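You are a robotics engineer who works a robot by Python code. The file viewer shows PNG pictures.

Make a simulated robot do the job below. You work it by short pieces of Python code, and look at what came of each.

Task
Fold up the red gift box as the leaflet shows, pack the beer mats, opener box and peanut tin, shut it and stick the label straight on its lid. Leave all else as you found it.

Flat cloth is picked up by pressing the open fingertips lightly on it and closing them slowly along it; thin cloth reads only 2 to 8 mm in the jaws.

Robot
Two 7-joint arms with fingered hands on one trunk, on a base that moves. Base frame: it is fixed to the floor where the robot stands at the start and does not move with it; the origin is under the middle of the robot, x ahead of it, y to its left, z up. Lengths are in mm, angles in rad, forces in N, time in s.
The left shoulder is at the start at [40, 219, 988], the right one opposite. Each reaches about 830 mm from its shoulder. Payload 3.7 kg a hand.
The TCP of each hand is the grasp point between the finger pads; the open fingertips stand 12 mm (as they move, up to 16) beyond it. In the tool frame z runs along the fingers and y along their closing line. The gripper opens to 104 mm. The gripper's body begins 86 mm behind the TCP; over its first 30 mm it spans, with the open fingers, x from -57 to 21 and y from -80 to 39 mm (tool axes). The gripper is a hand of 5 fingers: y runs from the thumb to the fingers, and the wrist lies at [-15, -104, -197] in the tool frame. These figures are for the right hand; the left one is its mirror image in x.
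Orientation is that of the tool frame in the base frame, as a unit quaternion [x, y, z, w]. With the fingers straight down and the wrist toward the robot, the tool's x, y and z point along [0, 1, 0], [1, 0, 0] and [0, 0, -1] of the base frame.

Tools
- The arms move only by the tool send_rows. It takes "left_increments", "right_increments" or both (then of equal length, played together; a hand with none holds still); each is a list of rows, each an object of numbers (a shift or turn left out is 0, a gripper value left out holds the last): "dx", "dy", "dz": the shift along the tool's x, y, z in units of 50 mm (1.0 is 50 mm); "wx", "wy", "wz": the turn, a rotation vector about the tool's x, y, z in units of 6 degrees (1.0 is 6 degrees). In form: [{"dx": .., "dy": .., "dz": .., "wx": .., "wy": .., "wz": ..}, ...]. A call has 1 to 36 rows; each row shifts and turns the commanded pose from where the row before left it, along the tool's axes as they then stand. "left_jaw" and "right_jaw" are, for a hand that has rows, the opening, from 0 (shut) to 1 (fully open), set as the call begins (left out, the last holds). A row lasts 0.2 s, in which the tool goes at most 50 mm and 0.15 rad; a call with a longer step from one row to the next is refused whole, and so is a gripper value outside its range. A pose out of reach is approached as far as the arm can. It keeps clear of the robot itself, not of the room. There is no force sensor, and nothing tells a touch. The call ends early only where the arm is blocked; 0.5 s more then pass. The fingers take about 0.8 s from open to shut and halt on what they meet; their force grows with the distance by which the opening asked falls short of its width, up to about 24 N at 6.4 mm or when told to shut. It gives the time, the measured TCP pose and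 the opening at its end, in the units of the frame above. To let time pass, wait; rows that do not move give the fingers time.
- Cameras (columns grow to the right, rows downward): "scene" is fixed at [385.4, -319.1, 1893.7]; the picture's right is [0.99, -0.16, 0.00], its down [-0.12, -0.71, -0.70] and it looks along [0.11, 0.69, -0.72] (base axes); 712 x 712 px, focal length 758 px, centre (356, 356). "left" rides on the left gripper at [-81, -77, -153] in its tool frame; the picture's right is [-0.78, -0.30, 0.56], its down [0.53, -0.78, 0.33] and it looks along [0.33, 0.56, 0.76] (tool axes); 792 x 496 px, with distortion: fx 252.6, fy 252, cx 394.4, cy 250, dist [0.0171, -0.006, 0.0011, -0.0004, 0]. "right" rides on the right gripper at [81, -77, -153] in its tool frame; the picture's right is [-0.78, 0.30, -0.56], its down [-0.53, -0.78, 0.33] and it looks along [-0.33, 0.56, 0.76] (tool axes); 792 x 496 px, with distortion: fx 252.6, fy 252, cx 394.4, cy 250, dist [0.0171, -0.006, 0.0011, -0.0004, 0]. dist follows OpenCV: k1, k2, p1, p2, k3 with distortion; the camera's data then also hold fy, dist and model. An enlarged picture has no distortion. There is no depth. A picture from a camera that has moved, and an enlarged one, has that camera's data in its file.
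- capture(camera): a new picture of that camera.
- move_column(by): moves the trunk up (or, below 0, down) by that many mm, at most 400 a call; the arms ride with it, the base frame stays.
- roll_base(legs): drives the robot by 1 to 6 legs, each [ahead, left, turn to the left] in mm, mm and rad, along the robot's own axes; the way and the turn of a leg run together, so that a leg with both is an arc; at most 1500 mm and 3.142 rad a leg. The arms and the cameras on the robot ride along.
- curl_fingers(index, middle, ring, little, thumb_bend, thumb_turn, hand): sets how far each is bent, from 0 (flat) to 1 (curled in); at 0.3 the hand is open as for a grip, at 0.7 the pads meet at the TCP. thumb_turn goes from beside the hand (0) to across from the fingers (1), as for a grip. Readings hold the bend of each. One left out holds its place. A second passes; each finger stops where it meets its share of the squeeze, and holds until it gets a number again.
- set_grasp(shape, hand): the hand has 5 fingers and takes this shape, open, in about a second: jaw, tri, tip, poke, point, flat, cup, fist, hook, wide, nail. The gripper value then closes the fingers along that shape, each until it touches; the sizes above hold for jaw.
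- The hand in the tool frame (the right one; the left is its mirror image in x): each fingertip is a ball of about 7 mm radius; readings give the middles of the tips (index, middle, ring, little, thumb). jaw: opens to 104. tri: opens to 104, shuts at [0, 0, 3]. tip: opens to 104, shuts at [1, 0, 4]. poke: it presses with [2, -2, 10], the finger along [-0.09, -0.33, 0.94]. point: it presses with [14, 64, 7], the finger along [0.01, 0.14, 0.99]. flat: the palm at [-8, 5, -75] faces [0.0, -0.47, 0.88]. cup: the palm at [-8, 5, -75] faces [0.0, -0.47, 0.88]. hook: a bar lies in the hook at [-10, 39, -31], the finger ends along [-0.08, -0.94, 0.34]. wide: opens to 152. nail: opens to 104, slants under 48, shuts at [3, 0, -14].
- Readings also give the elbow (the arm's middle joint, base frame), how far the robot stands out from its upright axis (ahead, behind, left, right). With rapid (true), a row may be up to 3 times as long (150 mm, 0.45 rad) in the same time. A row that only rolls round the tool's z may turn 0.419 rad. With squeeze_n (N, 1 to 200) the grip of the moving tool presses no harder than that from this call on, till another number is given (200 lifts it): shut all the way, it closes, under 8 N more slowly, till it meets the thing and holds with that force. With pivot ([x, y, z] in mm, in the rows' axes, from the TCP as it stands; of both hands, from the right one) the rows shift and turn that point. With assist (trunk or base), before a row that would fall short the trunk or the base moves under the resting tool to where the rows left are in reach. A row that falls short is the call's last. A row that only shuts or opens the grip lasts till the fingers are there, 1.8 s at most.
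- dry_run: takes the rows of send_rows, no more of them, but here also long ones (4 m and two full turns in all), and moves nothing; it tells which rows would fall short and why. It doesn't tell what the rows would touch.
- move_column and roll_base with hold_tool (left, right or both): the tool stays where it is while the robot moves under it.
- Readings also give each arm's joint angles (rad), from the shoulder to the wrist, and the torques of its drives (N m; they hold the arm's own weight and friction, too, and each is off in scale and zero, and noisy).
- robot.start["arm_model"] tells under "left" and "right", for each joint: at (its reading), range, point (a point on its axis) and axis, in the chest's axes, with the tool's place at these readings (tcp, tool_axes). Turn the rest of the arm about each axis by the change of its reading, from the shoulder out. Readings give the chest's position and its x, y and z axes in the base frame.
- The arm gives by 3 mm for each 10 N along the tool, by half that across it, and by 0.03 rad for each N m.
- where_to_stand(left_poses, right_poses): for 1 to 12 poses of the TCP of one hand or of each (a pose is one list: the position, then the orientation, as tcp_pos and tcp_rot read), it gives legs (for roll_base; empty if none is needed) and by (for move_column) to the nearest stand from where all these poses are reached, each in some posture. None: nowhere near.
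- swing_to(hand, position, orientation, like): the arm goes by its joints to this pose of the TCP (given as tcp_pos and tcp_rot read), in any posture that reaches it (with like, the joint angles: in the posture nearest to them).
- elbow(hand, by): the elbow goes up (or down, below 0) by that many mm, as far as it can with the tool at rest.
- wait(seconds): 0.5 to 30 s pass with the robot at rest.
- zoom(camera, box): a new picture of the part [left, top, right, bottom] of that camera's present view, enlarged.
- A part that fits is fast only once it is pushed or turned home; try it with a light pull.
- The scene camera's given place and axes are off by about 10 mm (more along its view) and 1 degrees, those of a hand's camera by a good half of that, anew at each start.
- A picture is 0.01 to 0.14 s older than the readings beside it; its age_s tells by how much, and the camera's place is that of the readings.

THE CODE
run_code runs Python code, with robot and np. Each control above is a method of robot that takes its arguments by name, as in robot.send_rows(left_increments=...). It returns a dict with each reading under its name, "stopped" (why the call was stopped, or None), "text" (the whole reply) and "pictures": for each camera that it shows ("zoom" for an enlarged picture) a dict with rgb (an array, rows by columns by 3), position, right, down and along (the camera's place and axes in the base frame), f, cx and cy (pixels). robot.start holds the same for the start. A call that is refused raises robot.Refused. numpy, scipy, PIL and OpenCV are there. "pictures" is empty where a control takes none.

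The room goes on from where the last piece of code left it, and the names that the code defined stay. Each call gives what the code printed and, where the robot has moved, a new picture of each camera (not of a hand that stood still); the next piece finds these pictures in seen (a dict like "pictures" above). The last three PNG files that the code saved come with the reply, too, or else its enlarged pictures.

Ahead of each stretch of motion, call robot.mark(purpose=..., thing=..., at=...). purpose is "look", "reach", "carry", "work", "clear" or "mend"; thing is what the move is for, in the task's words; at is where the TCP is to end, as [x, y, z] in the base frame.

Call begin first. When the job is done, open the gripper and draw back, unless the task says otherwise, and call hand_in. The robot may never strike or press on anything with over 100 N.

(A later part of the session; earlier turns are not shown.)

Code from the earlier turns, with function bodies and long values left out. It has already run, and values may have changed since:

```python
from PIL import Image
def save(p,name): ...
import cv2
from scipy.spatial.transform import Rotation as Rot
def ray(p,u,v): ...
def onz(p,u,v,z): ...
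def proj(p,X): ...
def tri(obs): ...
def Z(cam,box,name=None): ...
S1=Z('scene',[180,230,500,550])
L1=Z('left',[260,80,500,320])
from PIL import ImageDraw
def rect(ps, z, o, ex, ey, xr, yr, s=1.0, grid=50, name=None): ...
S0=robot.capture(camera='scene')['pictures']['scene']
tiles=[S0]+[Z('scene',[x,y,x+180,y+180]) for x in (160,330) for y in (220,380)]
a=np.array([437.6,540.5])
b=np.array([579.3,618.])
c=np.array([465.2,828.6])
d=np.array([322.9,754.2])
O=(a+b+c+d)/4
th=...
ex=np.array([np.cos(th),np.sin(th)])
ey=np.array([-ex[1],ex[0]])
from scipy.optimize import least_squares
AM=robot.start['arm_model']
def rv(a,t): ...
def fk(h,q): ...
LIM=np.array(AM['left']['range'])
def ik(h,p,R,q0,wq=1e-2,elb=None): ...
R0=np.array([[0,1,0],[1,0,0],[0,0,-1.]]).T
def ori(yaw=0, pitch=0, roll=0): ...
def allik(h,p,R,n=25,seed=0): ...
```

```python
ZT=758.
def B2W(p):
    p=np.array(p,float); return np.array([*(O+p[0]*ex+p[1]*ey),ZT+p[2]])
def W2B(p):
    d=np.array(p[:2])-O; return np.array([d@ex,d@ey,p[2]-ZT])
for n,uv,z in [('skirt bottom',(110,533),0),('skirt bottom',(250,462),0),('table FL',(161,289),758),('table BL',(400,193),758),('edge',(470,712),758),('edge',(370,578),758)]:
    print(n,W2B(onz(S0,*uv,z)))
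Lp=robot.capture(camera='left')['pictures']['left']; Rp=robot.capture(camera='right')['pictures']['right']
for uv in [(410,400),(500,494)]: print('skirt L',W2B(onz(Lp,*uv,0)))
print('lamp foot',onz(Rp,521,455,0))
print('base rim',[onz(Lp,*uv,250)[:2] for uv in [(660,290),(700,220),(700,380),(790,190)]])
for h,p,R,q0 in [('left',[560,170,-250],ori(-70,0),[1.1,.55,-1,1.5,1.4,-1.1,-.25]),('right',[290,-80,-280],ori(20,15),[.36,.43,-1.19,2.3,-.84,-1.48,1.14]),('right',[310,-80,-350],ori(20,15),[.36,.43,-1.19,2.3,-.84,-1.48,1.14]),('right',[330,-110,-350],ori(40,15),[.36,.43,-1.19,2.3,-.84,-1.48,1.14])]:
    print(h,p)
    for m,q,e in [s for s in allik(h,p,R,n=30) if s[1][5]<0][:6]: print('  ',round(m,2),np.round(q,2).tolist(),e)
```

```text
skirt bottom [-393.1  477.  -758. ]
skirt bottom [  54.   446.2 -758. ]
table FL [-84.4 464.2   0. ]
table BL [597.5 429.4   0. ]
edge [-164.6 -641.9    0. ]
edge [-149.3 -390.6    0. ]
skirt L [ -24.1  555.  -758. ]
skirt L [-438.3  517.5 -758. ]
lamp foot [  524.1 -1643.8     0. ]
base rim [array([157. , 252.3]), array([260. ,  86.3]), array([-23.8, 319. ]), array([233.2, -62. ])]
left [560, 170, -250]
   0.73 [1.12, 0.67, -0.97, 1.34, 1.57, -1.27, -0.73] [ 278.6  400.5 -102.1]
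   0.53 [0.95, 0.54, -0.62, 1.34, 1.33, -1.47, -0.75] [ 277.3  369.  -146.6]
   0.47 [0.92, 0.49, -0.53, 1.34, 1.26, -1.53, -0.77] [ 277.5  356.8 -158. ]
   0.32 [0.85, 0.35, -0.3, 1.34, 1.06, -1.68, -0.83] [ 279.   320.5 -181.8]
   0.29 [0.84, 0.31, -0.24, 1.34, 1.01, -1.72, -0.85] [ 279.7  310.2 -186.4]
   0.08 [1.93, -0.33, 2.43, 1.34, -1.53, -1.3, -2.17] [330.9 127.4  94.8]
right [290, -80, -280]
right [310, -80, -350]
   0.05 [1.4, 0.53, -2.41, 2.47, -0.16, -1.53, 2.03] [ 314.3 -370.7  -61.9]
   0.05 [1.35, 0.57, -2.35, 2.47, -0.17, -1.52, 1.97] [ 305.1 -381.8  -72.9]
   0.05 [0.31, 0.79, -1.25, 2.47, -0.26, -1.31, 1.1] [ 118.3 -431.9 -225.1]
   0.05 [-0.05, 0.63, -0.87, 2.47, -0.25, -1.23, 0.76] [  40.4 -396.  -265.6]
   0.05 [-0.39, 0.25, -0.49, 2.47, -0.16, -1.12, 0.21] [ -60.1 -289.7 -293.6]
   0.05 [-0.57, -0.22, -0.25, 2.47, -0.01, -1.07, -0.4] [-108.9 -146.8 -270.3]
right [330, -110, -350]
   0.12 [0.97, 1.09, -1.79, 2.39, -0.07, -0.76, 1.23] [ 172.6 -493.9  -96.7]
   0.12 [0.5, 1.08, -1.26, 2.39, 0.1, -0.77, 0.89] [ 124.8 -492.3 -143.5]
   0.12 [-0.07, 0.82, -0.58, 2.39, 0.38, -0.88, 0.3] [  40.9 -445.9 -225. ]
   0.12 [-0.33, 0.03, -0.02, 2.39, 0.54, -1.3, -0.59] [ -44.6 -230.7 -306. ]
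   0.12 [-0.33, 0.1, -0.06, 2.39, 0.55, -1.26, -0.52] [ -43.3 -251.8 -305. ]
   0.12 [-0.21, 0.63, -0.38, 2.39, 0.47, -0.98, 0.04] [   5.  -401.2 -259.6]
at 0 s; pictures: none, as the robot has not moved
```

```python
from scipy.spatial.transform import Slerp
ST=dict(robot.start); CMD={}
def upd(r):
    ST.update({k:v for k,v in r.items() if k not in('pictures','text')})
    if r.get('stopped'): print('STOPPED:',r['stopped'])
    return r
def meas(h): return np.array(ST[h+'_tcp_pos'],float),Rot.from_quat(ST[h+'_tcp_rot']).as_matrix()
def sync(*hs):
    for h in hs or('left','right'): CMD[h]=meas(h)
sync()
def Rz(t): return Rot.from_euler('z',t).as_matrix()
def quat(R): return Rot.from_matrix(R).as_quat().tolist()
def show(*hs):
    for h in hs or('left','right'):
        p,R=meas(h); 
        print(h,'tcpB',W2B(p),'err',Rz(-th)@(p-CMD[h][0]),'rot err',np.degrees(Rot.from_matrix(R@CMD[h][1].T).as_rotvec()@Rz(th)),'w',ST[h+'_width'],'bend',ST[h+'_bend'])
        print('   q',ST[h+'_joint angles'],'elbowB',W2B(ST[h+'_elbow']),'tq',ST[h+'_joint torques'])
        print('   tipsB',[W2B(p+R@np.array(t)).round(1).tolist() for t in ST[h+'_fingertips']])
    print('t',ST['time'],'base',ST['robot x, y, heading'],'chest',ST['chest position'])
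stand=B2W([-620,-80,0])[:2]; print(stand)
# ready poses in the robot's own frame (robot frame = start frame for now)
qL,e,pts=ik('left',np.array([520,190,-215.]),ori(-45,0),[.8,.35,-.6,1.7,1.0,-1.3,-.3]);print(np.round(qL,2).tolist(),e,pts[3])
qR,e,pts=ik('right',np.array([360,-40,-270.]),ori(25,15),[.3,.5,-.8,2.1,0,-1.2,.6]);print(np.round(qR,2).tolist(),e,pts[3])
robot.mark(purpose='reach',thing='red gift box',at=[360,-40,850])
upd(robot.move_column(by=130))
cz=ST['chest position'][2]
upd(robot.swing_to(hand='right',position=[360,-40,cz-270],orientation=quat(ori(25,15)),like=qR.tolist()))
robot.mark(purpose='reach',thing='red gift box',at=[520,190,cz-215])
upd(robot.swing_to(hand='left',position=[520,190,cz-215],orientation=quat(ori(-45,0)),like=qL.tolist()))
r=upd(robot.set_grasp(shape='flat',hand='left'));r=upd(robot.set_grasp(shape='flat',hand='right'))
print(r['text'])
```

```text
[-57.1 321.5]
[0.79, 0.64, -0.45, 1.76, 1.09, -1.52, -0.17] 0.001692895232767648 [ 238.1  398.4 -169.4]
[0.31, 0.44, -0.83, 2.47, 0.07, -1.53, 0.61] 0.0037917045737875296 [ 143.1 -341.9 -275.6]
time: 13.4
left_tcp_pos: [519.7, 191.4, 902.7]
left_tcp_rot: [0.924, 0.381, -0.001, 0.0]
left_width: 0.0
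left_shape: flat
left_bend: [0.01, 0.0, 0.0, 0.02, 0.32, 0.0]
left_fingertips: [[-12.3, 93.2, -21.1], [9.2, 106.1, -18.5], [33.1, 98.0, -24.1], [54.6, 73.6, -32.9], [-41.6, 55.7, -47.1]]
left_joint angles: [0.805, 0.642, -0.475, 1.759, 1.101, -1.513, -0.159]
left_joint torques: [13.26, 3.47, 6.14, 3.26, 0.25, 0.89, 0.1]
left_elbow: [241.3, 402.6, 952.0]
right_tcp_pos: [362.5, -40.0, 847.8]
right_tcp_rot: [0.531, 0.837, 0.111, 0.071]
right_width: 0.0
right_shape: flat
right_bend: [0.01, 0.03, 0.03, 0.07, 0.34, 0.2]
right_fingertips: [[10.6, 93.6, -21.3], [-11.4, 101.4, -15.8], [-31.6, 94.0, -21.6], [-53.1, 70.9, -30.1], [47.8, 52.3, -43.5]]
right_joint angles: [0.382, 0.504, -0.897, 2.473, 0.096, -1.511, 0.702]
right_joint torques: [8.41, 1.56, 3.69, 5.59, -0.64, 0.86, -0.06]
right_elbow: [158.9, -360.4, 858.3]
trunk travel left (down, up): [-355.0, 116.0]
robot x, y, heading: [2.3, -1.8, 0.001]
stands out: [624.0, 371.0, 480.0, 433.0]
chest position: [2.4, 0.4, 1117.4]
chest axes: [[1.0, 0.0, -0.0013], [0.0, 1.0, -0.0006], [0.0013, 0.0006, 1.0]]
at 13 s; pictures: scene, right, left
```

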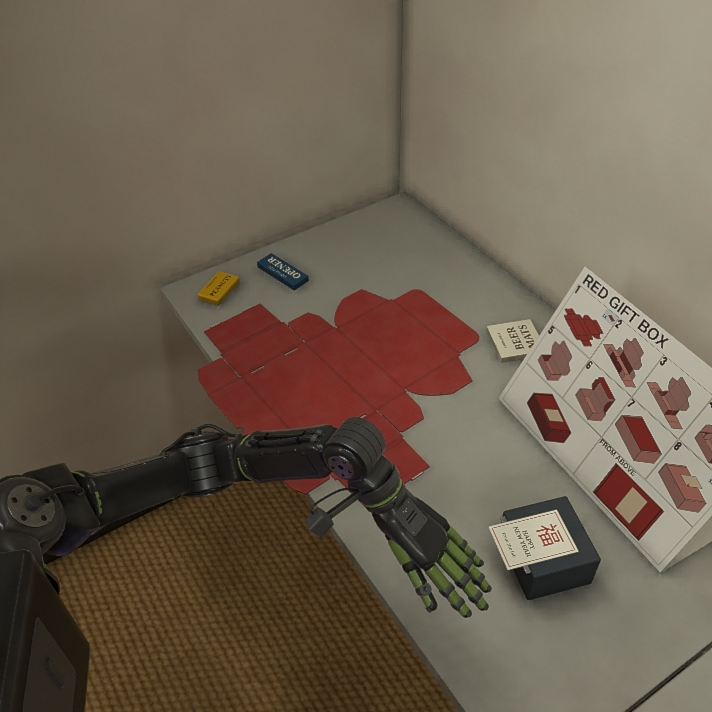

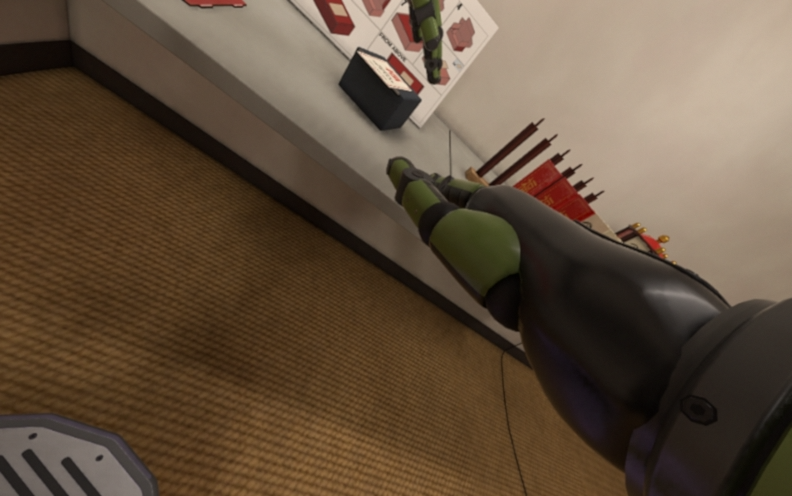

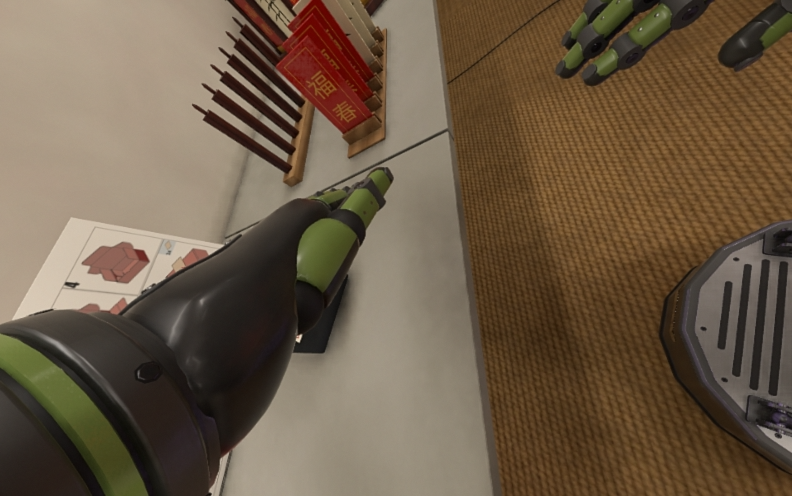

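```python
r=upd(robot.capture(camera='scene')); print(r.keys()); print(r['text'])
Z('left',[20,200,230,340],'z1.png');
C_s1=Z('scene',[370,500,500,630],'z2.png'); C_l1=Z('left',[540,0,790,157],'z3.png')
ST1=dict(ST)
```

```text
dict_keys(['stopped', 'text', 'taken', 'pictures'])
taken
at 13 s; pictures: z1.png, z2.png, z3.png
```

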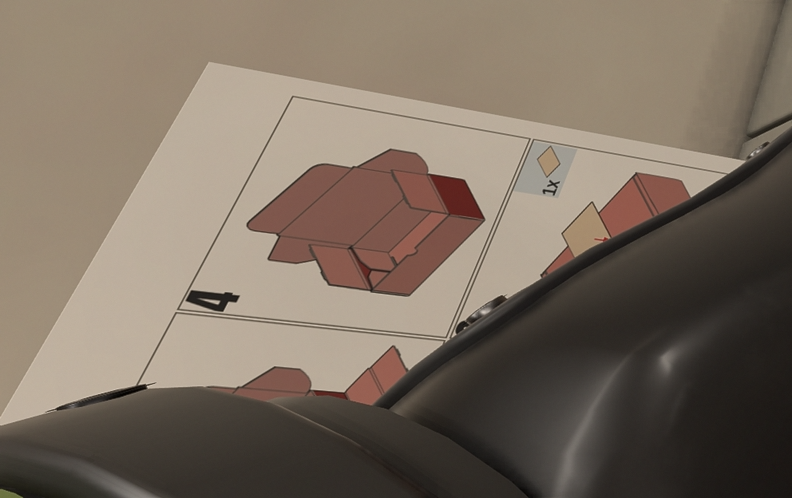

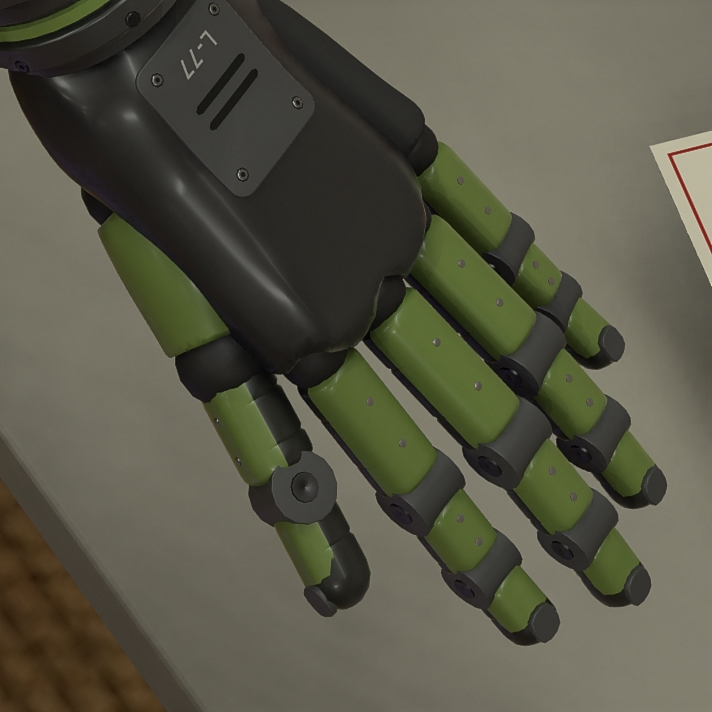

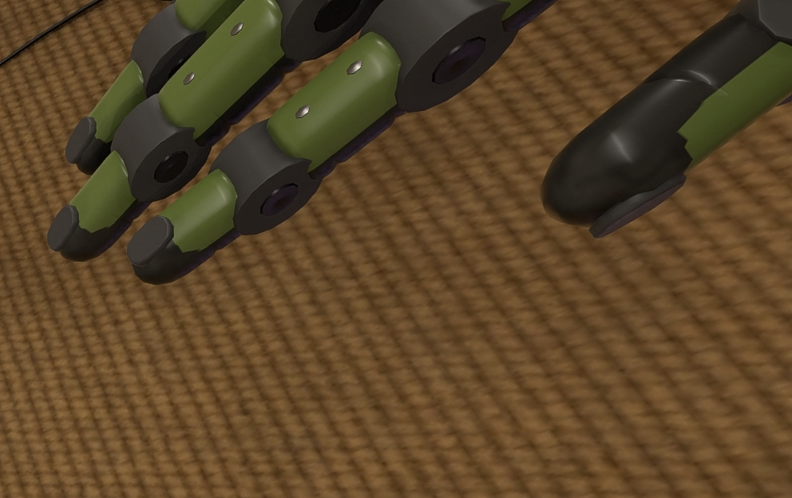

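```python
x0,y0,h0=ST['robot x, y, heading']
t=th-h0; D=Rz(-h0)[:2,:2]@(stand-np.array([x0,y0]))
V=np.array([[np.sin(t),-(1-np.cos(t))],[1-np.cos(t),np.sin(t)]])/t
al=np.linalg.solve(V,D); print(al,t)
robot.mark(purpose='reach',thing='red gift box',at=B2W([-260,-120,90]).tolist())
r=upd(robot.roll_base(legs=[[float(al[0]),float(al[1]),float(t)]])); sync(); show(); print(r['text'])
```

```text
[ 21.6 331.4] 0.49183755614370195
left tcpB [-101.9  113.5  145.3] err [0. 0. 0.] rot err [0. 0. 0.] w 0.0 bend [0.01, 0.0, 0.0, 0.01, 0.7, 0.0]
   q [0.805, 0.642, -0.475, 1.759, 1.101, -1.513, -0.161] elbowB [-381.3  324.   193. ] tq [13.0, 3.56, 6.17, 3.25, 0.27, 0.88, 0.13]
   tipsB [[-43.2, 39.7, 166.2], [-20.4, 44.9, 163.7], [-9.2, 67.5, 169.2], [-10.5, 99.7, 178.8], [-91.9, 44.7, 192.4]]
right tcpB [-258.7 -116.8   88.8] err [0. 0. 0.] rot err [0. 0. 0.] w 0.0 bend [0.01, 0.0, 0.0, 0.02, 0.7, 0.0]
   q [0.382, 0.504, -0.897, 2.473, 0.096, -1.511, 0.702] elbowB [-464.  -435.5  100.1] tq [9.0, 1.72, 3.36, 5.19, -0.55, 0.82, -0.11]
   tipsB [[-186.1, -69.8, 132.5], [-165.8, -84.8, 134.4], [-164.8, -108.9, 136.9], [-179.6, -140.2, 139.9], [-238.4, -61.8, 148.0]]
t 16.1 base [-61.9, 320.1, 0.491] chest [-58.9, 323.8, 1117.8]
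time: 16.1
left_tcp_pos: [307.8, 737.1, 903.3]
left_tcp_rot: [0.803, 0.596, -0.001, 0.0]
left_width: 0.0
left_shape: flat
left_bend: [0.01, 0.0, 0.0, 0.01, 0.7, 0.0]
left_fingertips: [[-10.6, 93.7, -21.0], [9.2, 106.1, -18.5], [33.1, 98.0, -24.1], [54.9, 74.3, -33.7], [-41.6, 55.7, -47.1]]
left_joint angles: [0.805, 0.642, -0.475, 1.759, 1.101, -1.513, -0.161]
left_joint torques: [13.0, 3.56, 6.17, 3.25, 0.27, 0.88, 0.13]
left_elbow: [-38.0, 790.4, 951.0]
right_tcp_pos: [278.6, 460.0, 846.8]
right_tcp_rot: [0.31, 0.942, 0.123, 0.044]
right_width: 0.0
right_shape: flat
right_bend: [0.01, 0.0, 0.0, 0.02, 0.7, 0.0]
right_fingertips: [[11.2, 94.1, -20.1], [-11.0, 106.2, -18.7], [-33.3, 97.7, -23.4], [-55.3, 72.6, -33.1], [40.7, 55.8, -46.6]]
right_joint angles: [0.382, 0.504, -0.897, 2.473, 0.096, -1.511, 0.702]
right_joint torques: [9.0, 1.72, 3.36, 5.19, -0.55, 0.82, -0.11]
right_elbow: [248.5, 82.1, 858.1]
trunk travel left (down, up): [-355.0, 116.0]
robot x, y, heading: [-61.9, 320.1, 0.491]
stands out: [624.0, 371.0, 481.0, 432.0]
chest position: [-58.9, 323.8, 1117.8]
chest axes: [[0.8804, 0.4743, -0.0014], [-0.4743, 0.8804, -0.0012], [0.0006, 0.0017, 1.0]]
at 16 s; pictures: scene, right, left
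```

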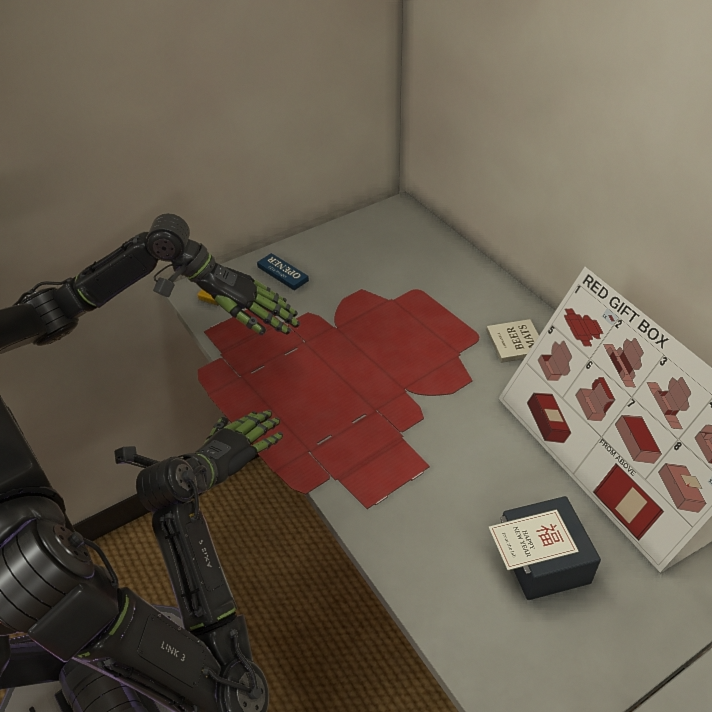

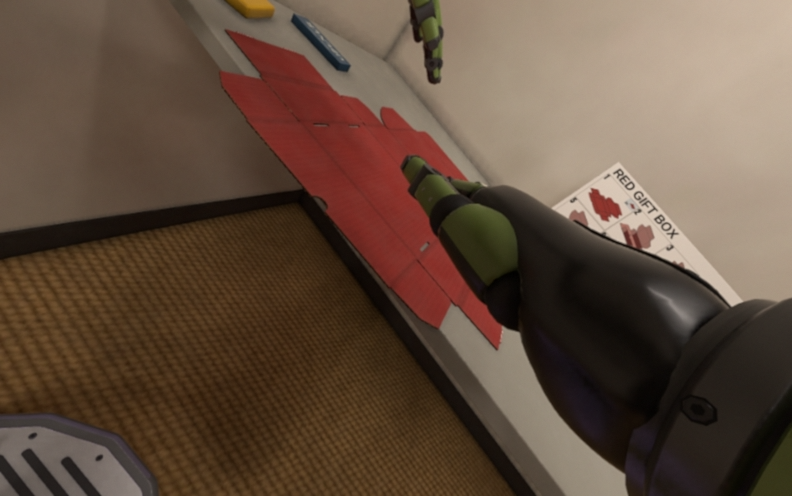

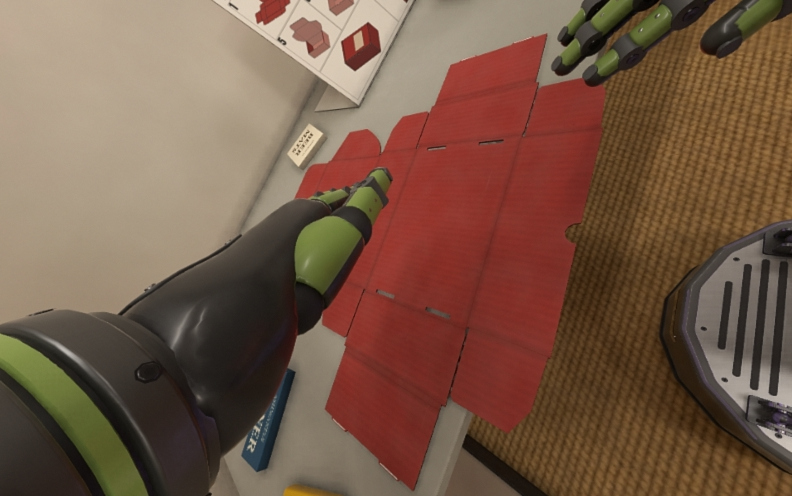

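```python
def tipsW(st,h):
    p=np.array(st[h+'_tcp_pos']);R=Rot.from_quat(st[h+'_tcp_rot']).as_matrix()
    return np.array([p+R@np.array(t) for t in st[h+'_fingertips']])
def drawtips(p,T,name,scale=1):
    I=Image.fromarray(p['rgb']);d=ImageDraw.Draw(I)
    for X in T:
        u,v=proj(p,X)[0]; rr=7*p['f']/((X-p['position'])@p['along'])
        d.ellipse([u-rr,v-rr,u+rr,v+rr],outline=(0,255,255)); d.text((u,v),'%d,%d'%(u,v),fill=(255,255,0))
    I.save(name)
ST2=dict(ST)
C_s2=Z('scene',[200,255,320,375]); C_s3=Z('scene',[190,370,310,490]); C_l2=Z('left',[540,0,790,157])
drawtips(C_s2,tipsW(ST2,'left'),'z1.png');drawtips(C_s3,tipsW(ST2,'right'),'z2.png');drawtips(C_l2,tipsW(ST2,'right'),'z3.png')
LV=[Z('left',b) for b in ([400,20,640,170],[420,130,660,280],[310,260,550,410],[310,345,550,495],[270,90,470,215])]
RV=[Z('right',b) for b in ([200,20,440,170],[260,130,500,280],[330,215,570,365])]
```

```text
at 16 s; pictures: z1.png, z2.png, z3.png
```

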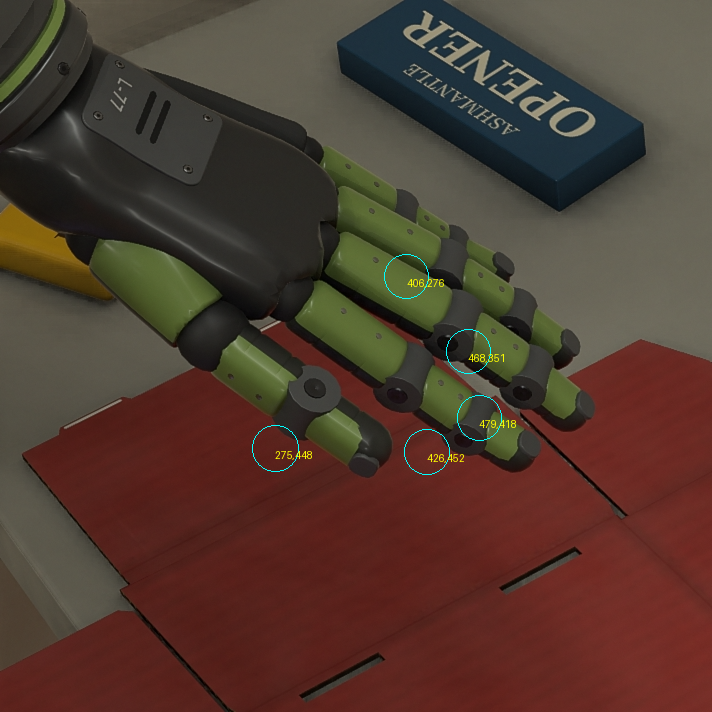

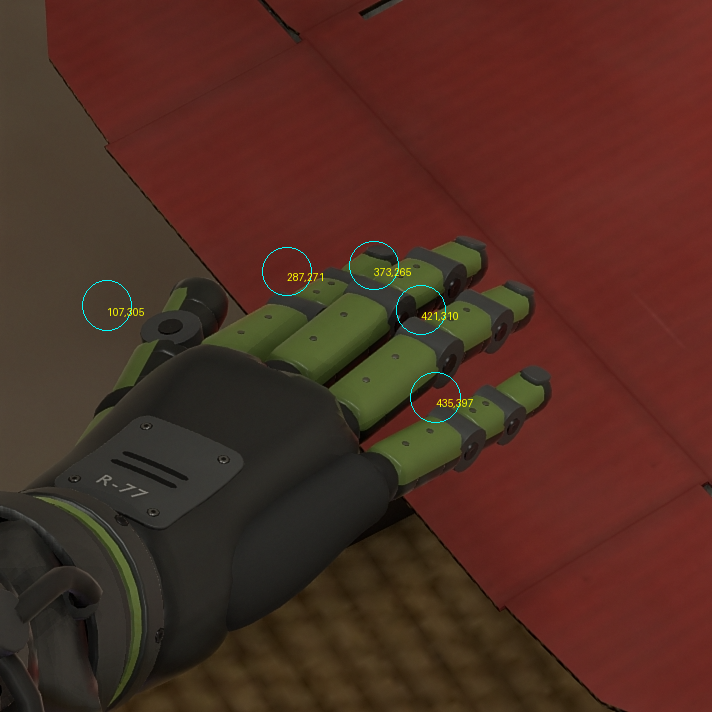

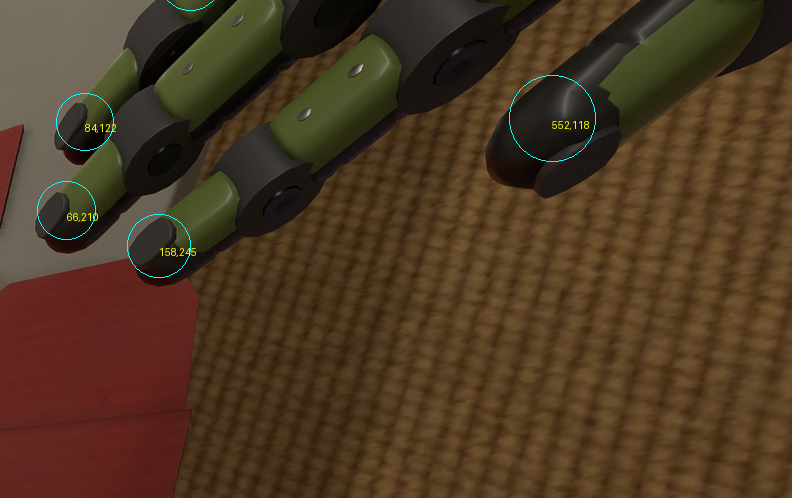

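```python
from scipy.ndimage import map_coordinates
CAL={c:np.zeros(6) for c in('scene','left','right')}
def corr(p,cam,c=None):
    c=CAL[cam] if c is None else c
    Rc=np.stack([p['right'],p['down'],p['along']],1); U,_,Vt=np.linalg.svd(Rc); Rc=U@Vt
    R2=Rc@Rot.from_rotvec(c[:3]).as_matrix()
    q=dict(p); q['position']=np.array(p['position'])+Rc@c[3:]; q['right'],q['down'],q['along']=R2.T
    return q
# half outline (X,Y)
V0=np.array([[-160,12],[-160,119],[-154.5,166],[-141,192.5],[-88,192.5],[-83.5,188],[-83.5,121],
 [-80.5,128],[-80.5,201],[-76,203],[-73.5,284],[73.5,284],[76,203],[80.5,201],[80.5,128],
 [83,121],[83,188],[87,192.5],[140,192.5],[153,166],[156,121],[226,181],[282,181],[307,112],[314,107],[364,107],[388,84],[388,0],
 [26,113],[58,113],[-26,113],[-58,113]],float)
E=[(0,1),(1,2),(2,3),(3,4),(5,6),(7,8),(9,10),(10,11),(11,12),(13,14),(15,16),(17,18),(18,19),(19,20),(21,22),(22,23),(24,25),(26,27),(28,29),(30,31)]
def redness(rgb):
    f=rgb.astype(float); return f[...,0]-1.35*f[...,1]
def model_pts(V,pose,samples):
    i,j,t,s=samples.T; i=i.astype(int);j=j.astype(int)
    P=V[i]*(1-t[:,None])+V[j]*t[:,None]; P=P*np.stack([np.ones_like(s),s],1)
    c,sn=np.cos(pose[3]),np.sin(pose[3])
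    return np.stack([pose[0]+c*P[:,0]-sn*P[:,1],pose[1]+sn*P[:,0]+c*P[:,1],np.full(len(P),pose[2])],1)
SM=np.array([(i,j,t,s) for i,j in E for s in(1,-1) for t in ((0.04,0.08,0.4,0.5,0.6,0.92,0.96) if (i,j)==(10,11) else np.linspace(.15,.85,6))])
ptobs=[]
for p,cam,st,h,uvs in [(C_s1,'scene',ST1,'left',{0:(527,619),1:(622,581),2:(640,483),3:(601,345)}),(C_s2,'scene',ST2,'left',{0:(514,449),1:(570,409),2:(556,347),3:(494,266)}),
    (C_s3,'scene',ST2,'right',{1:(463,261),2:(510,304),3:(527,391)}),(C_l2,'left',ST2,'right',{0:(158,254),1:(68,223),2:(83,135)})]:
    for k,uv in uvs.items(): ptobs.append((p,cam,tipsW(st,h)[k],np.array(uv)))
Lp2=seen['left'];Rp2=seen['right']
# rough corner clicks: (picture,cam,(X,Y),uv)
clk=[(S1,'scene',(73.5,-284),(555,526)),(S1,'scene',(-73.5,-284),(416,620)),(S1,'scene',(-73.5,284),(53,227)),(S1,'scene',(73.5,284),(180,164)),(S1,'scene',(282,-181),(651,336)),(S1,'scene',(282,181),(404,132)),(S1,'scene',(-141,-192.5),(279,587)),
(L1,'left',(73.5,-284),(468,33)),(L1,'left',(-73.5,-284),(585,38)),(L1,'left',(282,-181),(315,97)),(L1,'left',(-141,-192.5),(591,141)),
(Lp2,'left',(73.5,-284),(452,65)),(Lp2,'left',(-73.5,-284),(546,34)),(Lp2,'left',(73.5,284),(326,409)),(Lp2,'left',(-73.5,284),(415,490)),(Lp2,'left',(-141,192.5),(507,431)),
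(Rp2,'right',(-73.5,284),(226,29)),(Rp2,'right',(-73.5,-284),(498,349)),(Rp2,'right',(-141,-192.5),(438,329))]
def unpack(x): return {'scene':x[0:6],'left':x[6:12],'right':x[12:18]},x[18:22]
SIG=np.r_[[.012]*3,[8,8,14],[.007]*3,[4,4,6],[.007]*3,[4,4,6]]
def respt(C):
    r=[]
    for p,cam,X,uv in ptobs:
        q=corr(p,cam,C[cam]); r+=list((proj(q,X)[0]-uv)/p['f']*((X-q['position'])@q['along'])/2.5)
    return r
def f0(x):
    C,pose=unpack(x); r=list(x[:18]/SIG)+respt(C)
    for p,cam,XY,uv in clk:
        X=np.r_[pose[:2]+Rz(pose[3])[:2,:2]@(np.array(XY)*x[22]),pose[2]];q=corr(p,cam,C[cam]); r+=list((proj(q,X)[0]-uv)/p['f']*((X-q['position'])@q['along'])/2)
    return np.array(r)
s=least_squares(f0,np.r_[np.zeros(18),O,758,th,1.0],x_scale=np.r_[SIG,1,1,1,.01,.01])
with np.printoptions(precision=4): print(s.x)
print(s.fun); X0=s.x
```

```text
[  0.002   -0.0124   0.0083 -11.5188   5.85     8.3813   0.0012   0.0038   0.0012   0.4273  -3.8766   2.4265  -0.0046  -0.0005   0.0022  -1.8653
   2.4606  10.0514 418.7135 665.9366 782.3221   0.5026   0.9727]
[ 0.2 -1.   0.7 -1.4  0.7  0.6  0.2  0.5  0.2  0.1 -1.   0.4 -0.7 -0.1  0.3 -0.5  0.6  1.7 -0.2  0.1 -0.8  0.5 -0.4  0.  -0.5  0.4  0.3 -0.5 -0.2
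  0.2  0.  -0.3 -0.   0.5  0.7 -0.   0.9  0.1  0.8  0.1  0.1  0.4 -0.2 -0.1  0.1 -0.3  0.2 -0.7 -0.3 -0.2 -0.5  0.4 -0.4  0.2  0.3 -0.5  0.4 -0.2
 -0.5  0.2 -0.1  0.5  0.2  0.3  0.1  0.3  1.1  0.4 -2.3  0.3  1.  -0.7 -0.8 -1.7 -0.5 -0.5  1.3  0.7  0.2  0.2 -0.5  0.1  0.  -0. ]
at 16 s; pictures: none, as the robot has not moved
```

```python
views=[(t_,'scene') for t_ in tiles[1:]]+[(L1,'left')]+[(v,'left') for v in LV]+[(v,'right') for v in RV]
def findedges(x,V,rng_mm):
    C,pose=unpack(x); obs=[]
    for vi,(p,cam) in enumerate(views):
        q=corr(p,cam,C[cam]); P=model_pts(V,pose,SM); S2=SM.copy();S2[:,2]+=.02; P2=model_pts(V,pose,S2)
        uv=proj(q,P);uv2=proj(q,P2); red=cv2.GaussianBlur(redness(p['rgb']),(0,0),0.7); h,w=red.shape
        for k in range(len(SM)):
            dep=(P[k]-q['position'])@q['along']
            if dep<30 or not(12<uv[k,0]<w-12 and 12<uv[k,1]<h-12): continue
            tdir=uv2[k]-uv[k];tdir/=np.linalg.norm(tdir); n=np.array([tdir[1],-tdir[0]])
            # outward direction in 3D
            d3=P2[k]-P[k]; o3=np.array([-d3[1],d3[0],0])*(-1)*SM[k,3]; o3/=np.linalg.norm(o3)
            i,j=int(SM[k,0]),int(SM[k,1])
            if i>=28: o3=Rz(pose[3])@np.array([0,SM[k,3],0])
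            else: o3=-o3
            dd=proj(q,P[k]+o3)[0]-uv[k]
            if dd@n<0:n=-n
            R_=max(3,abs(dd@n)*rng_mm); ss=np.arange(-R_-3,R_+3,.25)
            prof=np.mean([map_coordinates(red,[uv[k,1]+ss*n[1]+a*tdir[1],uv[k,0]+ss*n[0]+a*tdir[0]],order=1,mode='nearest') for a in(-2,-1,0,1,2)],0)
            ins=prof[:8].mean()
            if ins<25: continue
            low=prof.min()
            if low>ins*.35: continue
            thr=(ins+max(low,-5))/2; idx=np.argmax(prof<thr)
            if idx<6 or abs(ss[idx])>R_: continue
            s0=ss[idx-1]+.25*(prof[idx-1]-thr)/(prof[idx-1]-prof[idx])
            obs.append((vi,k,uv[k]+s0*n,n))
    return obs
x=np.r_[X0[:22],(V0*X0[22]).ravel()]; Vp=V0*X0[22]
for it,rg in enumerate((5,3,2)):
    obs=findedges(x,x[22:].reshape(-1,2),rg); grp={}
    for vi,k,uv,n in obs: grp.setdefault(vi,[]).append((k,uv,n))
    def f1(x,det=False):
        C,pose=unpack(x);V=x[22:].reshape(-1,2); r=list(x[:18]/SIG)+respt(C)
        sc=(V*Vp).sum()/(Vp*Vp).sum(); r+=list(((V-sc*Vp)/1.5).ravel()); P=model_pts(V,pose,SM); D={}
        for vi,g in grp.items():
            p,cam=views[vi];q=corr(p,cam,C[cam]);ks=[a[0] for a in g]
            e=((proj(q,P[ks])-np.array([a[1] for a in g]))*np.array([a[2] for a in g])).sum(1)/p['f']*((P[ks]-q['position'])@q['along'])
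            r+=list(e/0.7); D[vi]=(len(e),round(float(np.median(abs(e))),2))
        return D if det else np.array(r)
    s=least_squares(f1,x,x_scale=np.r_[SIG,1,1,1,.01,np.ones(V0.size)],loss='soft_l1'); x=s.x
    with np.printoptions(precision=4): print(len(obs),x[:22],f1(x,True))
print(x[22:].reshape(-1,2).round(1).tolist()); print(np.array(respt(unpack(x)[0]))*2.5)
cov=np.linalg.inv(s.jac.T@s.jac); print(np.sqrt(np.diag(cov))[18:22]); XC=x.copy()
```

```text
708 [  0.0039  -0.0248   0.0098   2.2449   8.3475  18.4974  -0.0001   0.0113  -0.0022  -2.398   -0.0171   1.3543   0.0076  -0.0008   0.0025  -3.3983
   4.4561  11.0173 414.7672 668.928  782.3589   0.504 ] {0: (89, 0.1), 1: (54, 0.13), 2: (50, 0.15), 3: (60, 0.08), 4: (115, 0.21), 5: (67, 0.16), 6: (20, 0.13), 7: (46, 0.1), 8: (44, 0.06), 9: (50, 0.44), 10: (59, 0.06), 11: (16, 0.08), 12: (38, 0.07)}
753 [  0.0042  -0.0256   0.0099   3.2432   8.7467  19.1931  -0.0001   0.0115  -0.0025  -2.4538   0.0693   1.2264   0.0071   0.0021   0.0027  -4.3537
   4.1045  10.6746 414.5936 668.9369 782.4401   0.5043] {0: (89, 0.09), 1: (53, 0.12), 2: (50, 0.14), 3: (60, 0.08), 4: (117, 0.24), 5: (66, 0.15), 6: (20, 0.14), 7: (47, 0.13), 8: (45, 0.05), 9: (50, 0.43), 10: (89, 0.06), 11: (29, 0.08), 12: (38, 0.11)}
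753 [  0.0042  -0.0256   0.0098   3.2034   8.6639  19.1397  -0.0001   0.0115  -0.0026  -2.4432   0.0878   1.2446   0.0072   0.0021   0.0026  -4.339
   4.1536  10.6856 414.598  668.9498 782.4357   0.5044] {0: (89, 0.08), 1: (53, 0.12), 2: (50, 0.12), 3: (60, 0.08), 4: (117, 0.23), 5: (65, 0.14), 6: (20, 0.14), 7: (47, 0.12), 8: (45, 0.06), 9: (50, 0.43), 10: (90, 0.05), 11: (29, 0.08), 12: (38, 0.1)}
[[-152.5, 11.6], [-151.9, 105.5], [-147.1, 163.8], [-134.6, 188.8], [-85.0, 188.8], [-79.1, 181.5], [-79.2, 116.8], [-77.3, 123.6], [-77.3, 194.0], [-73.5, 196.0], [-70.0, 278.2], [70.4, 277.8], [73.3, 196.0], [77.3, 194.0], [77.2, 123.6], [79.6, 116.8], [79.7, 181.5], [84.0, 188.5], [134.8, 188.3], [147.5, 162.0], [150.1, 116.8], [218.2, 176.0], [270.6, 175.9], [294.9, 107.7], [303.1, 103.9], [351.4, 103.9], [371.2, 81.1], [371.4, -0.0], [25.1, 111.1], [56.0, 111.1], [-25.1, 111.3], [-56.0, 111.3]]
[-0.   3.8 -0.9  4.8  0.2  3.4  0.1  3.9  3.2 -1.1  2.2  0.6  2.9 -0.9  2.8  1.1  3.   0.7  3.2  1.1  2.6  1.3  0.7 -1.4  0.3 -2.7  1.  -2.7]
[1.1 1.2 1.4 0. ]
at 16 s; pictures: none, as the robot has not moved
```

```python
stn=[None]*4+[0]+[1]*5+[2]*3
NS=np.r_[[.003]*3,[1.5]*3,[.002]*3,[1.]*3,[.002]*3,[1.]*3]
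nV=V0.size
def f2(x,det=False):
    C,pose=unpack(x);V=x[22:22+nV].reshape(-1,2); N=x[22+nV:]; r=list(x[:18]/SIG)+list(np.array(respt(C))*1.5)+list(N/NS)
    sc=(V*Vp).sum()/(Vp*Vp).sum(); r+=list(((V-sc*Vp)/1.5).ravel()); P=model_pts(V,pose,SM); D={}
    for vi,g in grp.items():
        p,cam=views[vi];c=C[cam]+(0 if stn[vi] is None else N[6*stn[vi]:6*stn[vi]+6]);q=corr(p,cam,c);ks=[a[0] for a in g]
        e=((proj(q,P[ks])-np.array([a[1] for a in g]))*np.array([a[2] for a in g])).sum(1)/p['f']*((P[ks]-q['position'])@q['along'])
        e=e/0.8; r+=list(np.sign(e)*np.sqrt(2*(np.sqrt(1+e*e)-1))); D[vi]=(len(e),round(float(np.median(abs(e)))*.8,2))
    return D if det else np.array(r)
s=least_squares(f2,np.r_[XC,np.zeros(18)],x_scale=np.r_[SIG,1,1,1,.01,np.ones(nV),NS]); x=s.x
with np.printoptions(precision=4): print(x[:22],x[22+nV:],f2(x,True))
print(x[22:22+nV].reshape(-1,2).round(1).tolist()); print(np.array(respt(unpack(x)[0]))*2.5)
cov=np.linalg.inv(s.jac.T@s.jac); print(np.sqrt(np.diag(cov))[18:22])
C,pose=unpack(x); CAL.update({k:v.copy() for k,v in C.items()}); XC2=x.copy()
O=pose[:2].copy(); th=pose[3]; ex=np.array([np.cos(th),np.sin(th)]);ey=np.array([-ex[1],ex[0]]); ZT=pose[2]-1.7
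rect([corr(t_,'scene') for t_ in tiles],pose[2],O,ex,ey,(-200,400),(-310,310),s=2.0,grid=50,name='z1.png');
show()
```

```text
[  0.0024  -0.0158   0.0123  -6.8298   7.0267  11.3872   0.005    0.0071   0.0022  -0.8986  -2.6643   2.2906   0.0035   0.0067   0.0059  -2.4207
   4.7073  10.4878 418.0896 665.7141 783.7864   0.4981] [-0.0001  0.0024 -0.0013  0.5307  0.1579  0.8236  0.0006 -0.0004  0.0007 -0.2398 -0.3753 -0.4039  0.0003  0.0005  0.0005 -0.1513  0.2942  0.2913] {0: (89, 0.11), 1: (53, 0.1), 2: (50, 0.08), 3: (60, 0.08), 4: (117, 0.07), 5: (65, 0.1), 6: (20, 0.07), 7: (47, 0.06), 8: (45, 0.14), 9: (50, 0.12), 10: (90, 0.09), 11: (29, 0.07), 12: (38, 0.09)}
[[-153.2, 11.6], [-151.9, 113.0], [-147.4, 163.1], [-135.4, 188.4], [-85.2, 188.4], [-79.7, 182.0], [-79.7, 117.2], [-77.8, 123.9], [-77.8, 194.6], [-73.9, 196.6], [-70.5, 277.6], [70.4, 277.7], [73.3, 196.6], [77.5, 194.6], [77.5, 124.0], [79.8, 117.2], [79.9, 182.1], [84.2, 188.5], [135.2, 188.5], [148.0, 161.9], [150.6, 117.1], [218.8, 176.2], [271.9, 176.2], [296.3, 108.1], [304.1, 104.2], [352.5, 104.1], [373.3, 81.3], [373.2, -0.0], [25.2, 111.0], [56.2, 111.1], [-25.2, 111.1], [-56.2, 111.0]]
[-0.1  0.1 -1.3  1.1 -0.5 -0.2 -0.7  0.7  0.2 -1.3 -1.   0.3 -0.4 -1.1 -0.6  1.   1.6  0.   1.9  0.3  1.6  0.4  0.2  0.9 -0.5 -0.2  0.1 -0.3]
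[0.7 1.1 1.1 0. ]
left tcpB [-62.8 115.4 121.2] err [0. 0. 0.] rot err [0. 0. 0.] w 0.0 bend [0.01, 0.0, 0.0, 0.01, 0.7, 0.0]
   q [0.805, 0.642, -0.475, 1.759, 1.101, -1.513, -0.161] elbowB [-341.1  327.4  168.9] tq [13.0, 3.56, 6.17, 3.25, 0.27, 0.88, 0.13]
   tipsB [[-4.5, 41.3, 142.1], [18.3, 46.4, 139.6], [29.7, 68.9, 145.1], [28.6, 101.1, 154.7], [-53.2, 46.6, 168.3]]
right tcpB [-220.8 -114.1   64.7] err [0. 0. 0.] rot err [0. 0. 0.] w 0.0 bend [0.01, 0.0, 0.0, 0.02, 0.7, 0.0]
   q [0.382, 0.504, -0.897, 2.473, 0.096, -1.511, 0.702] elbowB [-427.8 -431.7   76. ] tq [9.0, 1.72, 3.36, 5.19, -0.55, 0.82, -0.11]
   tipsB [[-148.0, -67.5, 108.4], [-127.7, -82.5, 110.3], [-126.8, -106.7, 112.8], [-141.8, -137.9, 115.8], [-200.3, -59.2, 123.9]]
t 16.1 base [-61.9, 320.1, 0.491] chest [-58.9, 323.8, 1117.8]
at 16 s; pictures: z1.png
```

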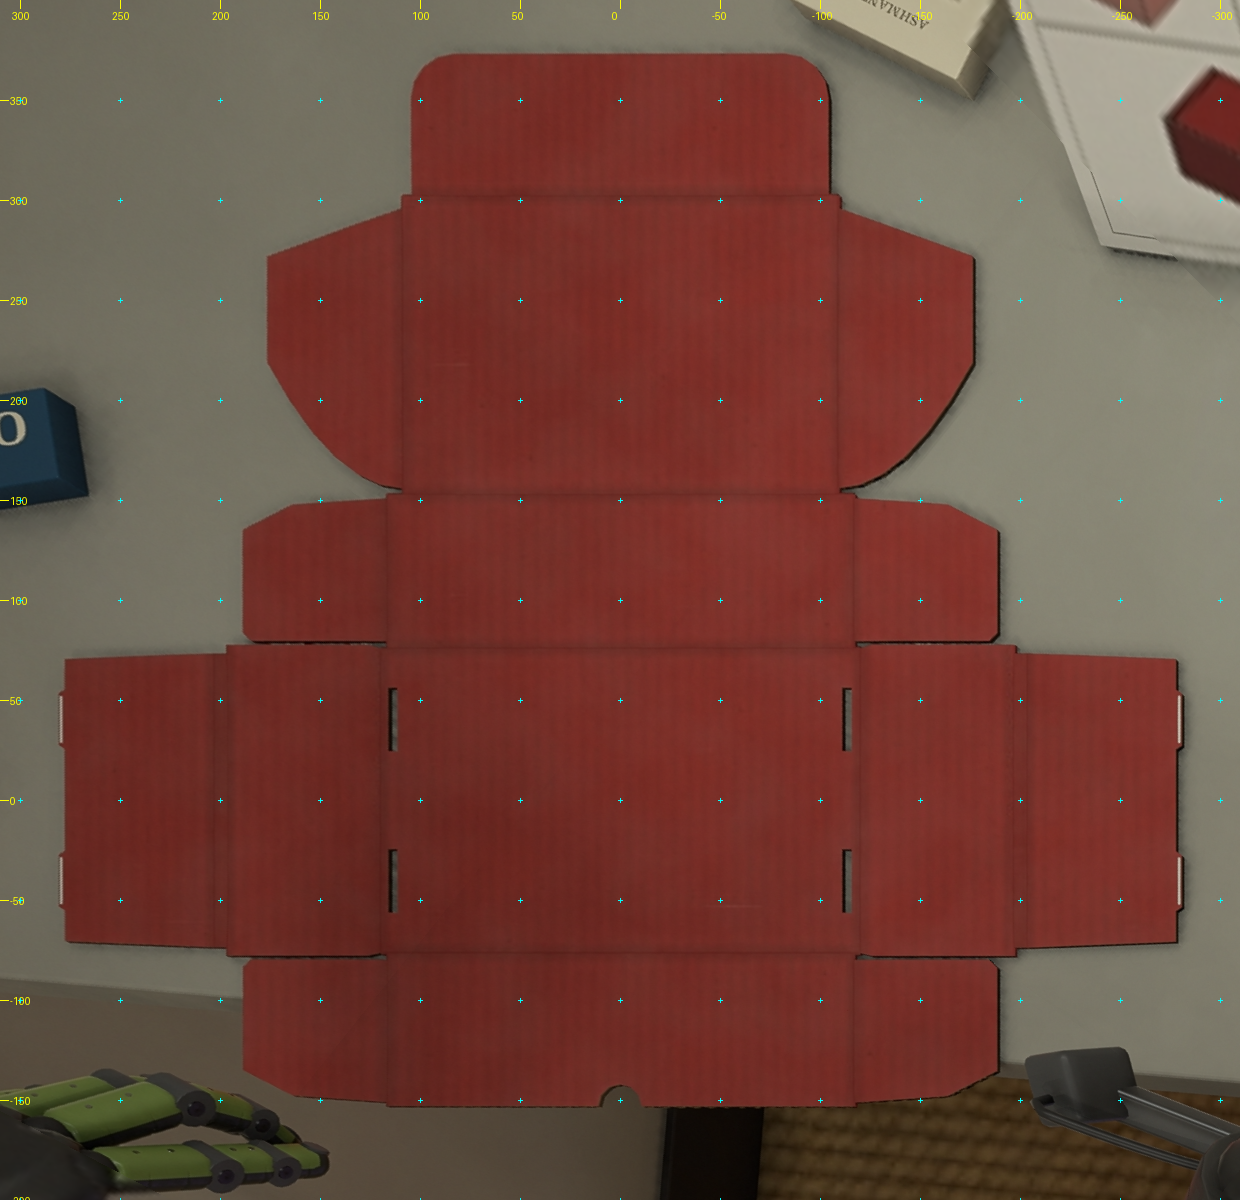

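```python
from scipy.interpolate import PchipInterpolator
def oriB(yaw=0,pitch=0,roll=0): return Rz(th)@ori(yaw,pitch,roll)
def mir(h,v): v=np.array(v,float); return v if h=='right' else v*np.array([-1,1,1])
def poseB(h,pB,yaw=0,pitch=0,roll=0,at=(0,0,0)):
    R=oriB(yaw,pitch,roll); return B2W(pB)-R@mir(h,at),R
def path(h,wps,v=30,w=7,start=None,n=None,smooth=True,ease=True):
    # wps: list of (p,R[,v]); returns sampled poses
    P=[start or CMD[h]]+[(a[0],a[1]) for a in wps]; vs=[a[2] if len(a)>2 else v for a in wps]
    T=[0]
    for a,b,vv in zip(P[:-1],P[1:],vs):
        T.append(T[-1]+max(np.linalg.norm(b[0]-a[0])/vv,np.degrees(Rot.from_matrix(b[1]@a[1].T).magnitude())/w,1e-3))
    T=np.array(T); pos=np.array([a[0] for a in P]); sl=Slerp(T,Rot.from_matrix([a[1] for a in P]))
    if smooth and len(P)>2:
        Bp=(pos@Rz(th)); f0_=PchipInterpolator(T,Bp,axis=0); f=lambda t:f0_(t)@Rz(th).T
    else: f=lambda t:np.stack([np.interp(t,T,pos[:,i]) for i in range(3)],-1)
    N=n or int(np.ceil(T[-1]+(1 if ease and T[-1]>2 else 0))); N=max(N,1)
    while True:
        wt=np.ones(N)
        if ease and N>3: wt[0]=wt[-1]=.5
        ts=np.clip(np.cumsum(wt)/wt.sum()*T[-1],0,T[-1])
        out=[(p,R) for p,R in zip(f(ts),sl(ts).as_matrix())]; Q=[P[0]]+out
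        if n or all(np.linalg.norm(b[0]-a[0])<49 and Rot.from_matrix(b[1]@a[1].T).magnitude()<.147 for a,b in zip(Q[:-1],Q[1:])): return out
        N+=1
def torows(cur,poses):
    rows=[];p,R=cur
    for p2,R2 in poses:
        d=R.T@(p2-p)/50; w=np.degrees(Rot.from_matrix(R.T@R2).as_rotvec())/6
        rows.append(dict(zip(('dx','dy','dz','wx','wy','wz'),[round(float(a),5) for a in (*d,*w)]))); p,R=p2,R2
    return rows
def pad(ps,n,h): return list(ps)+[ps[-1] if ps else CMD[h]]*(n-len(ps))
def dry(L=None,R=None):
    for h,ps in(('left',L),('right',R)):
        if ps:
            k=int(np.ceil(len(ps)/36)); sub=ps[k-1::k]
            if len(ps)%k: sub=sub[:35]+[ps[-1]]
            print(h,len(ps),robot.dry_run(**{h+'_increments':torows(CMD[h],sub)})['text'][:700])
def run(L=None,R=None,**kw):
    n=max(len(L or []),len(R or [])); PS={h:pad(ps,n,h) for h,ps in(('left',L),('right',R)) if ps}
    k=int(np.ceil(n/36)); m=int(np.ceil(n/k))
    for i in range(0,n,m):
        a={h+'_increments':torows(CMD[h],ps[i:i+m]) for h,ps in PS.items()}
        r=upd(robot.send_rows(**a,**kw)); kw={}
        for h,ps in PS.items(): CMD[h]=ps[i:i+m][-1]
        if r.get('stopped'): print(r['text'][:600]); sync(*PS.keys()); break
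    return r
def mark(purpose,thing,ps): robot.mark(purpose=purpose,thing=thing,at=[round(float(a),1) for a in ps[-1][0]])
# ---- box model: panels in flat coordinates, hinge tree
def my(P): return [(x,-y) for x,y in P]
earF=[(-152,116.5),(-147.4,163),(-135.4,188.4),(-83,188.4),(-79.7,185),(-79.7,116.5)]; earB=[(79.8,116.5),(79.8,185),(83,188.4),(135.2,188.4),(148,163),(150.6,116.5)]
dust=[(155,109),(160,126),(170,141),(190,158),(218.8,176.2),(272,176.2),(296,109)]
side=[(-77.7,119.5),(-77.7,197),(77.7,197),(77.7,119.5)]; spine=[(-73.7,197),(-73.5,203),(73.5,203),(73.7,197)]; inner=[(-73.5,203),(-70.5,277.6),(70.5,277.6),(73.5,203)]
PAN={'base':(None,None,None,[(-76,-119.5),(-76,119.5),(76,119.5),(76,-119.5)]),
 'F':('base',(-76,0),(0,1,0),[(-76,-116.5),(-153,-116.5),(-153,116.5),(-76,116.5)]),
 'B':('base',(76,0),(0,-1,0),[(76,-116.5),(153,-116.5),(153,116.5),(76,116.5)]),
 'lid':('B',(153,0),(0,-1,0),[(153,-109),(302.5,-109),(302.5,109),(153,109)]),
 'tuck':('lid',(302.5,0),(0,-1,0),[(302.5,-104),(353,-104),(367,-97),(373,-83),(373,83),(367,97),(353,104),(302.5,104)])}
for s_,sg,f in(('L',1,lambda P:P),('R',-1,my)):
    PAN['eF'+s_]=('F',(0,116.5*sg),(sg,0,0),f(earF)); PAN['eB'+s_]=('B',(0,116.5*sg),(sg,0,0),f(earB)); PAN['d'+s_]=('lid',(0,109*sg),(sg,0,0),f(dust))
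    PAN['s'+s_]=('base',(0,119.5*sg),(sg,0,0),f(side)); PAN['p'+s_]=('s'+s_,(0,197*sg),(sg,0,0),f(spine)); PAN['i'+s_]=('p'+s_,(0,203*sg),(sg,0,0),f(inner))
ANG={k:0. for k in PAN}; BOX=np.zeros(3)  # box x,y,yaw(deg) in frame B
def panT(k,A=None,bx=None):
    A=ANG if A is None else A; bx=BOX if bx is None else bx
    par,pt,ax,_=PAN[k]
    if par is None: return Rz(np.radians(bx[2])),np.array([bx[0],bx[1],0.9])
    R,t=panT(par,A,bx); Ri=rv(ax,np.radians(A[k])); p=np.array([*pt,0.]); return R@Ri,R@(p-Ri@p)+t
def ptB(k,x,y,z=0,A=None,bx=None):
    R,t=panT(k,A,bx); return R@np.array([x,y,z],float)+t
def overlay(p,cam,name,A=None,bx=None,gain=1.3,keys=None):
    q=corr(p,cam); I=Image.fromarray(np.clip(p['rgb']*gain,0,255).astype(np.uint8)); d=ImageDraw.Draw(I)
    for k in keys or PAN:
        P=[B2W(ptB(k,x,y,0,A,bx)) for x,y in PAN[k][3]]; P.append(P[0])
        for a,b in zip(P[:-1],P[1:]):
            S=np.linspace(a,b,17); 
            if ((S-q['position'])@q['along']).min()<20: continue
            uv=proj(q,S)
            if abs(uv).max()>5000: continue
            for i in range(0,16,2): d.line([tuple(uv[i]),tuple(uv[i+1])],fill=(0,255,255))
    I.save(name)
MID=(-10.5,106,-18.6)
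PL=path('left',[poseB('left',[20,20,40],-72,0,0,MID),(*poseB('left',[20,20,14],-75,0,0,MID),12),(*poseB('left',[20,20,5],-75,0,0,MID),4)],v=25)
PR=path('right',[poseB('right',[-170,-48,30],25,15,0,MID),poseB('right',[-172,-42,-10],25,15,0,MID),(*poseB('right',[-158,-40,-20],25,15,0,MID),12),(*poseB('right',[-135,-40,-20],25,15,0,MID),10)],v=25)
dry(PL,PR)
```

```text
left 10 every row is in reach
left fingertips at the last pose, as now bent (base frame): [[403.0, 686.0, 789.0], [427.0, 692.0, 787.0], [438.0, 714.0, 792.0], [437.0, 746.0, 802.0], [355.0, 693.0, 815.0]]
right 11 every row is in reach
right fingertips at the last pose, as now bent (base frame): [[291.0, 567.0, 761.0], [316.0, 564.0, 763.0], [328.0, 543.0, 766.0], [331.0, 509.0, 768.0], [242.0, 550.0, 778.0]]
at 16 s; pictures: scene
```

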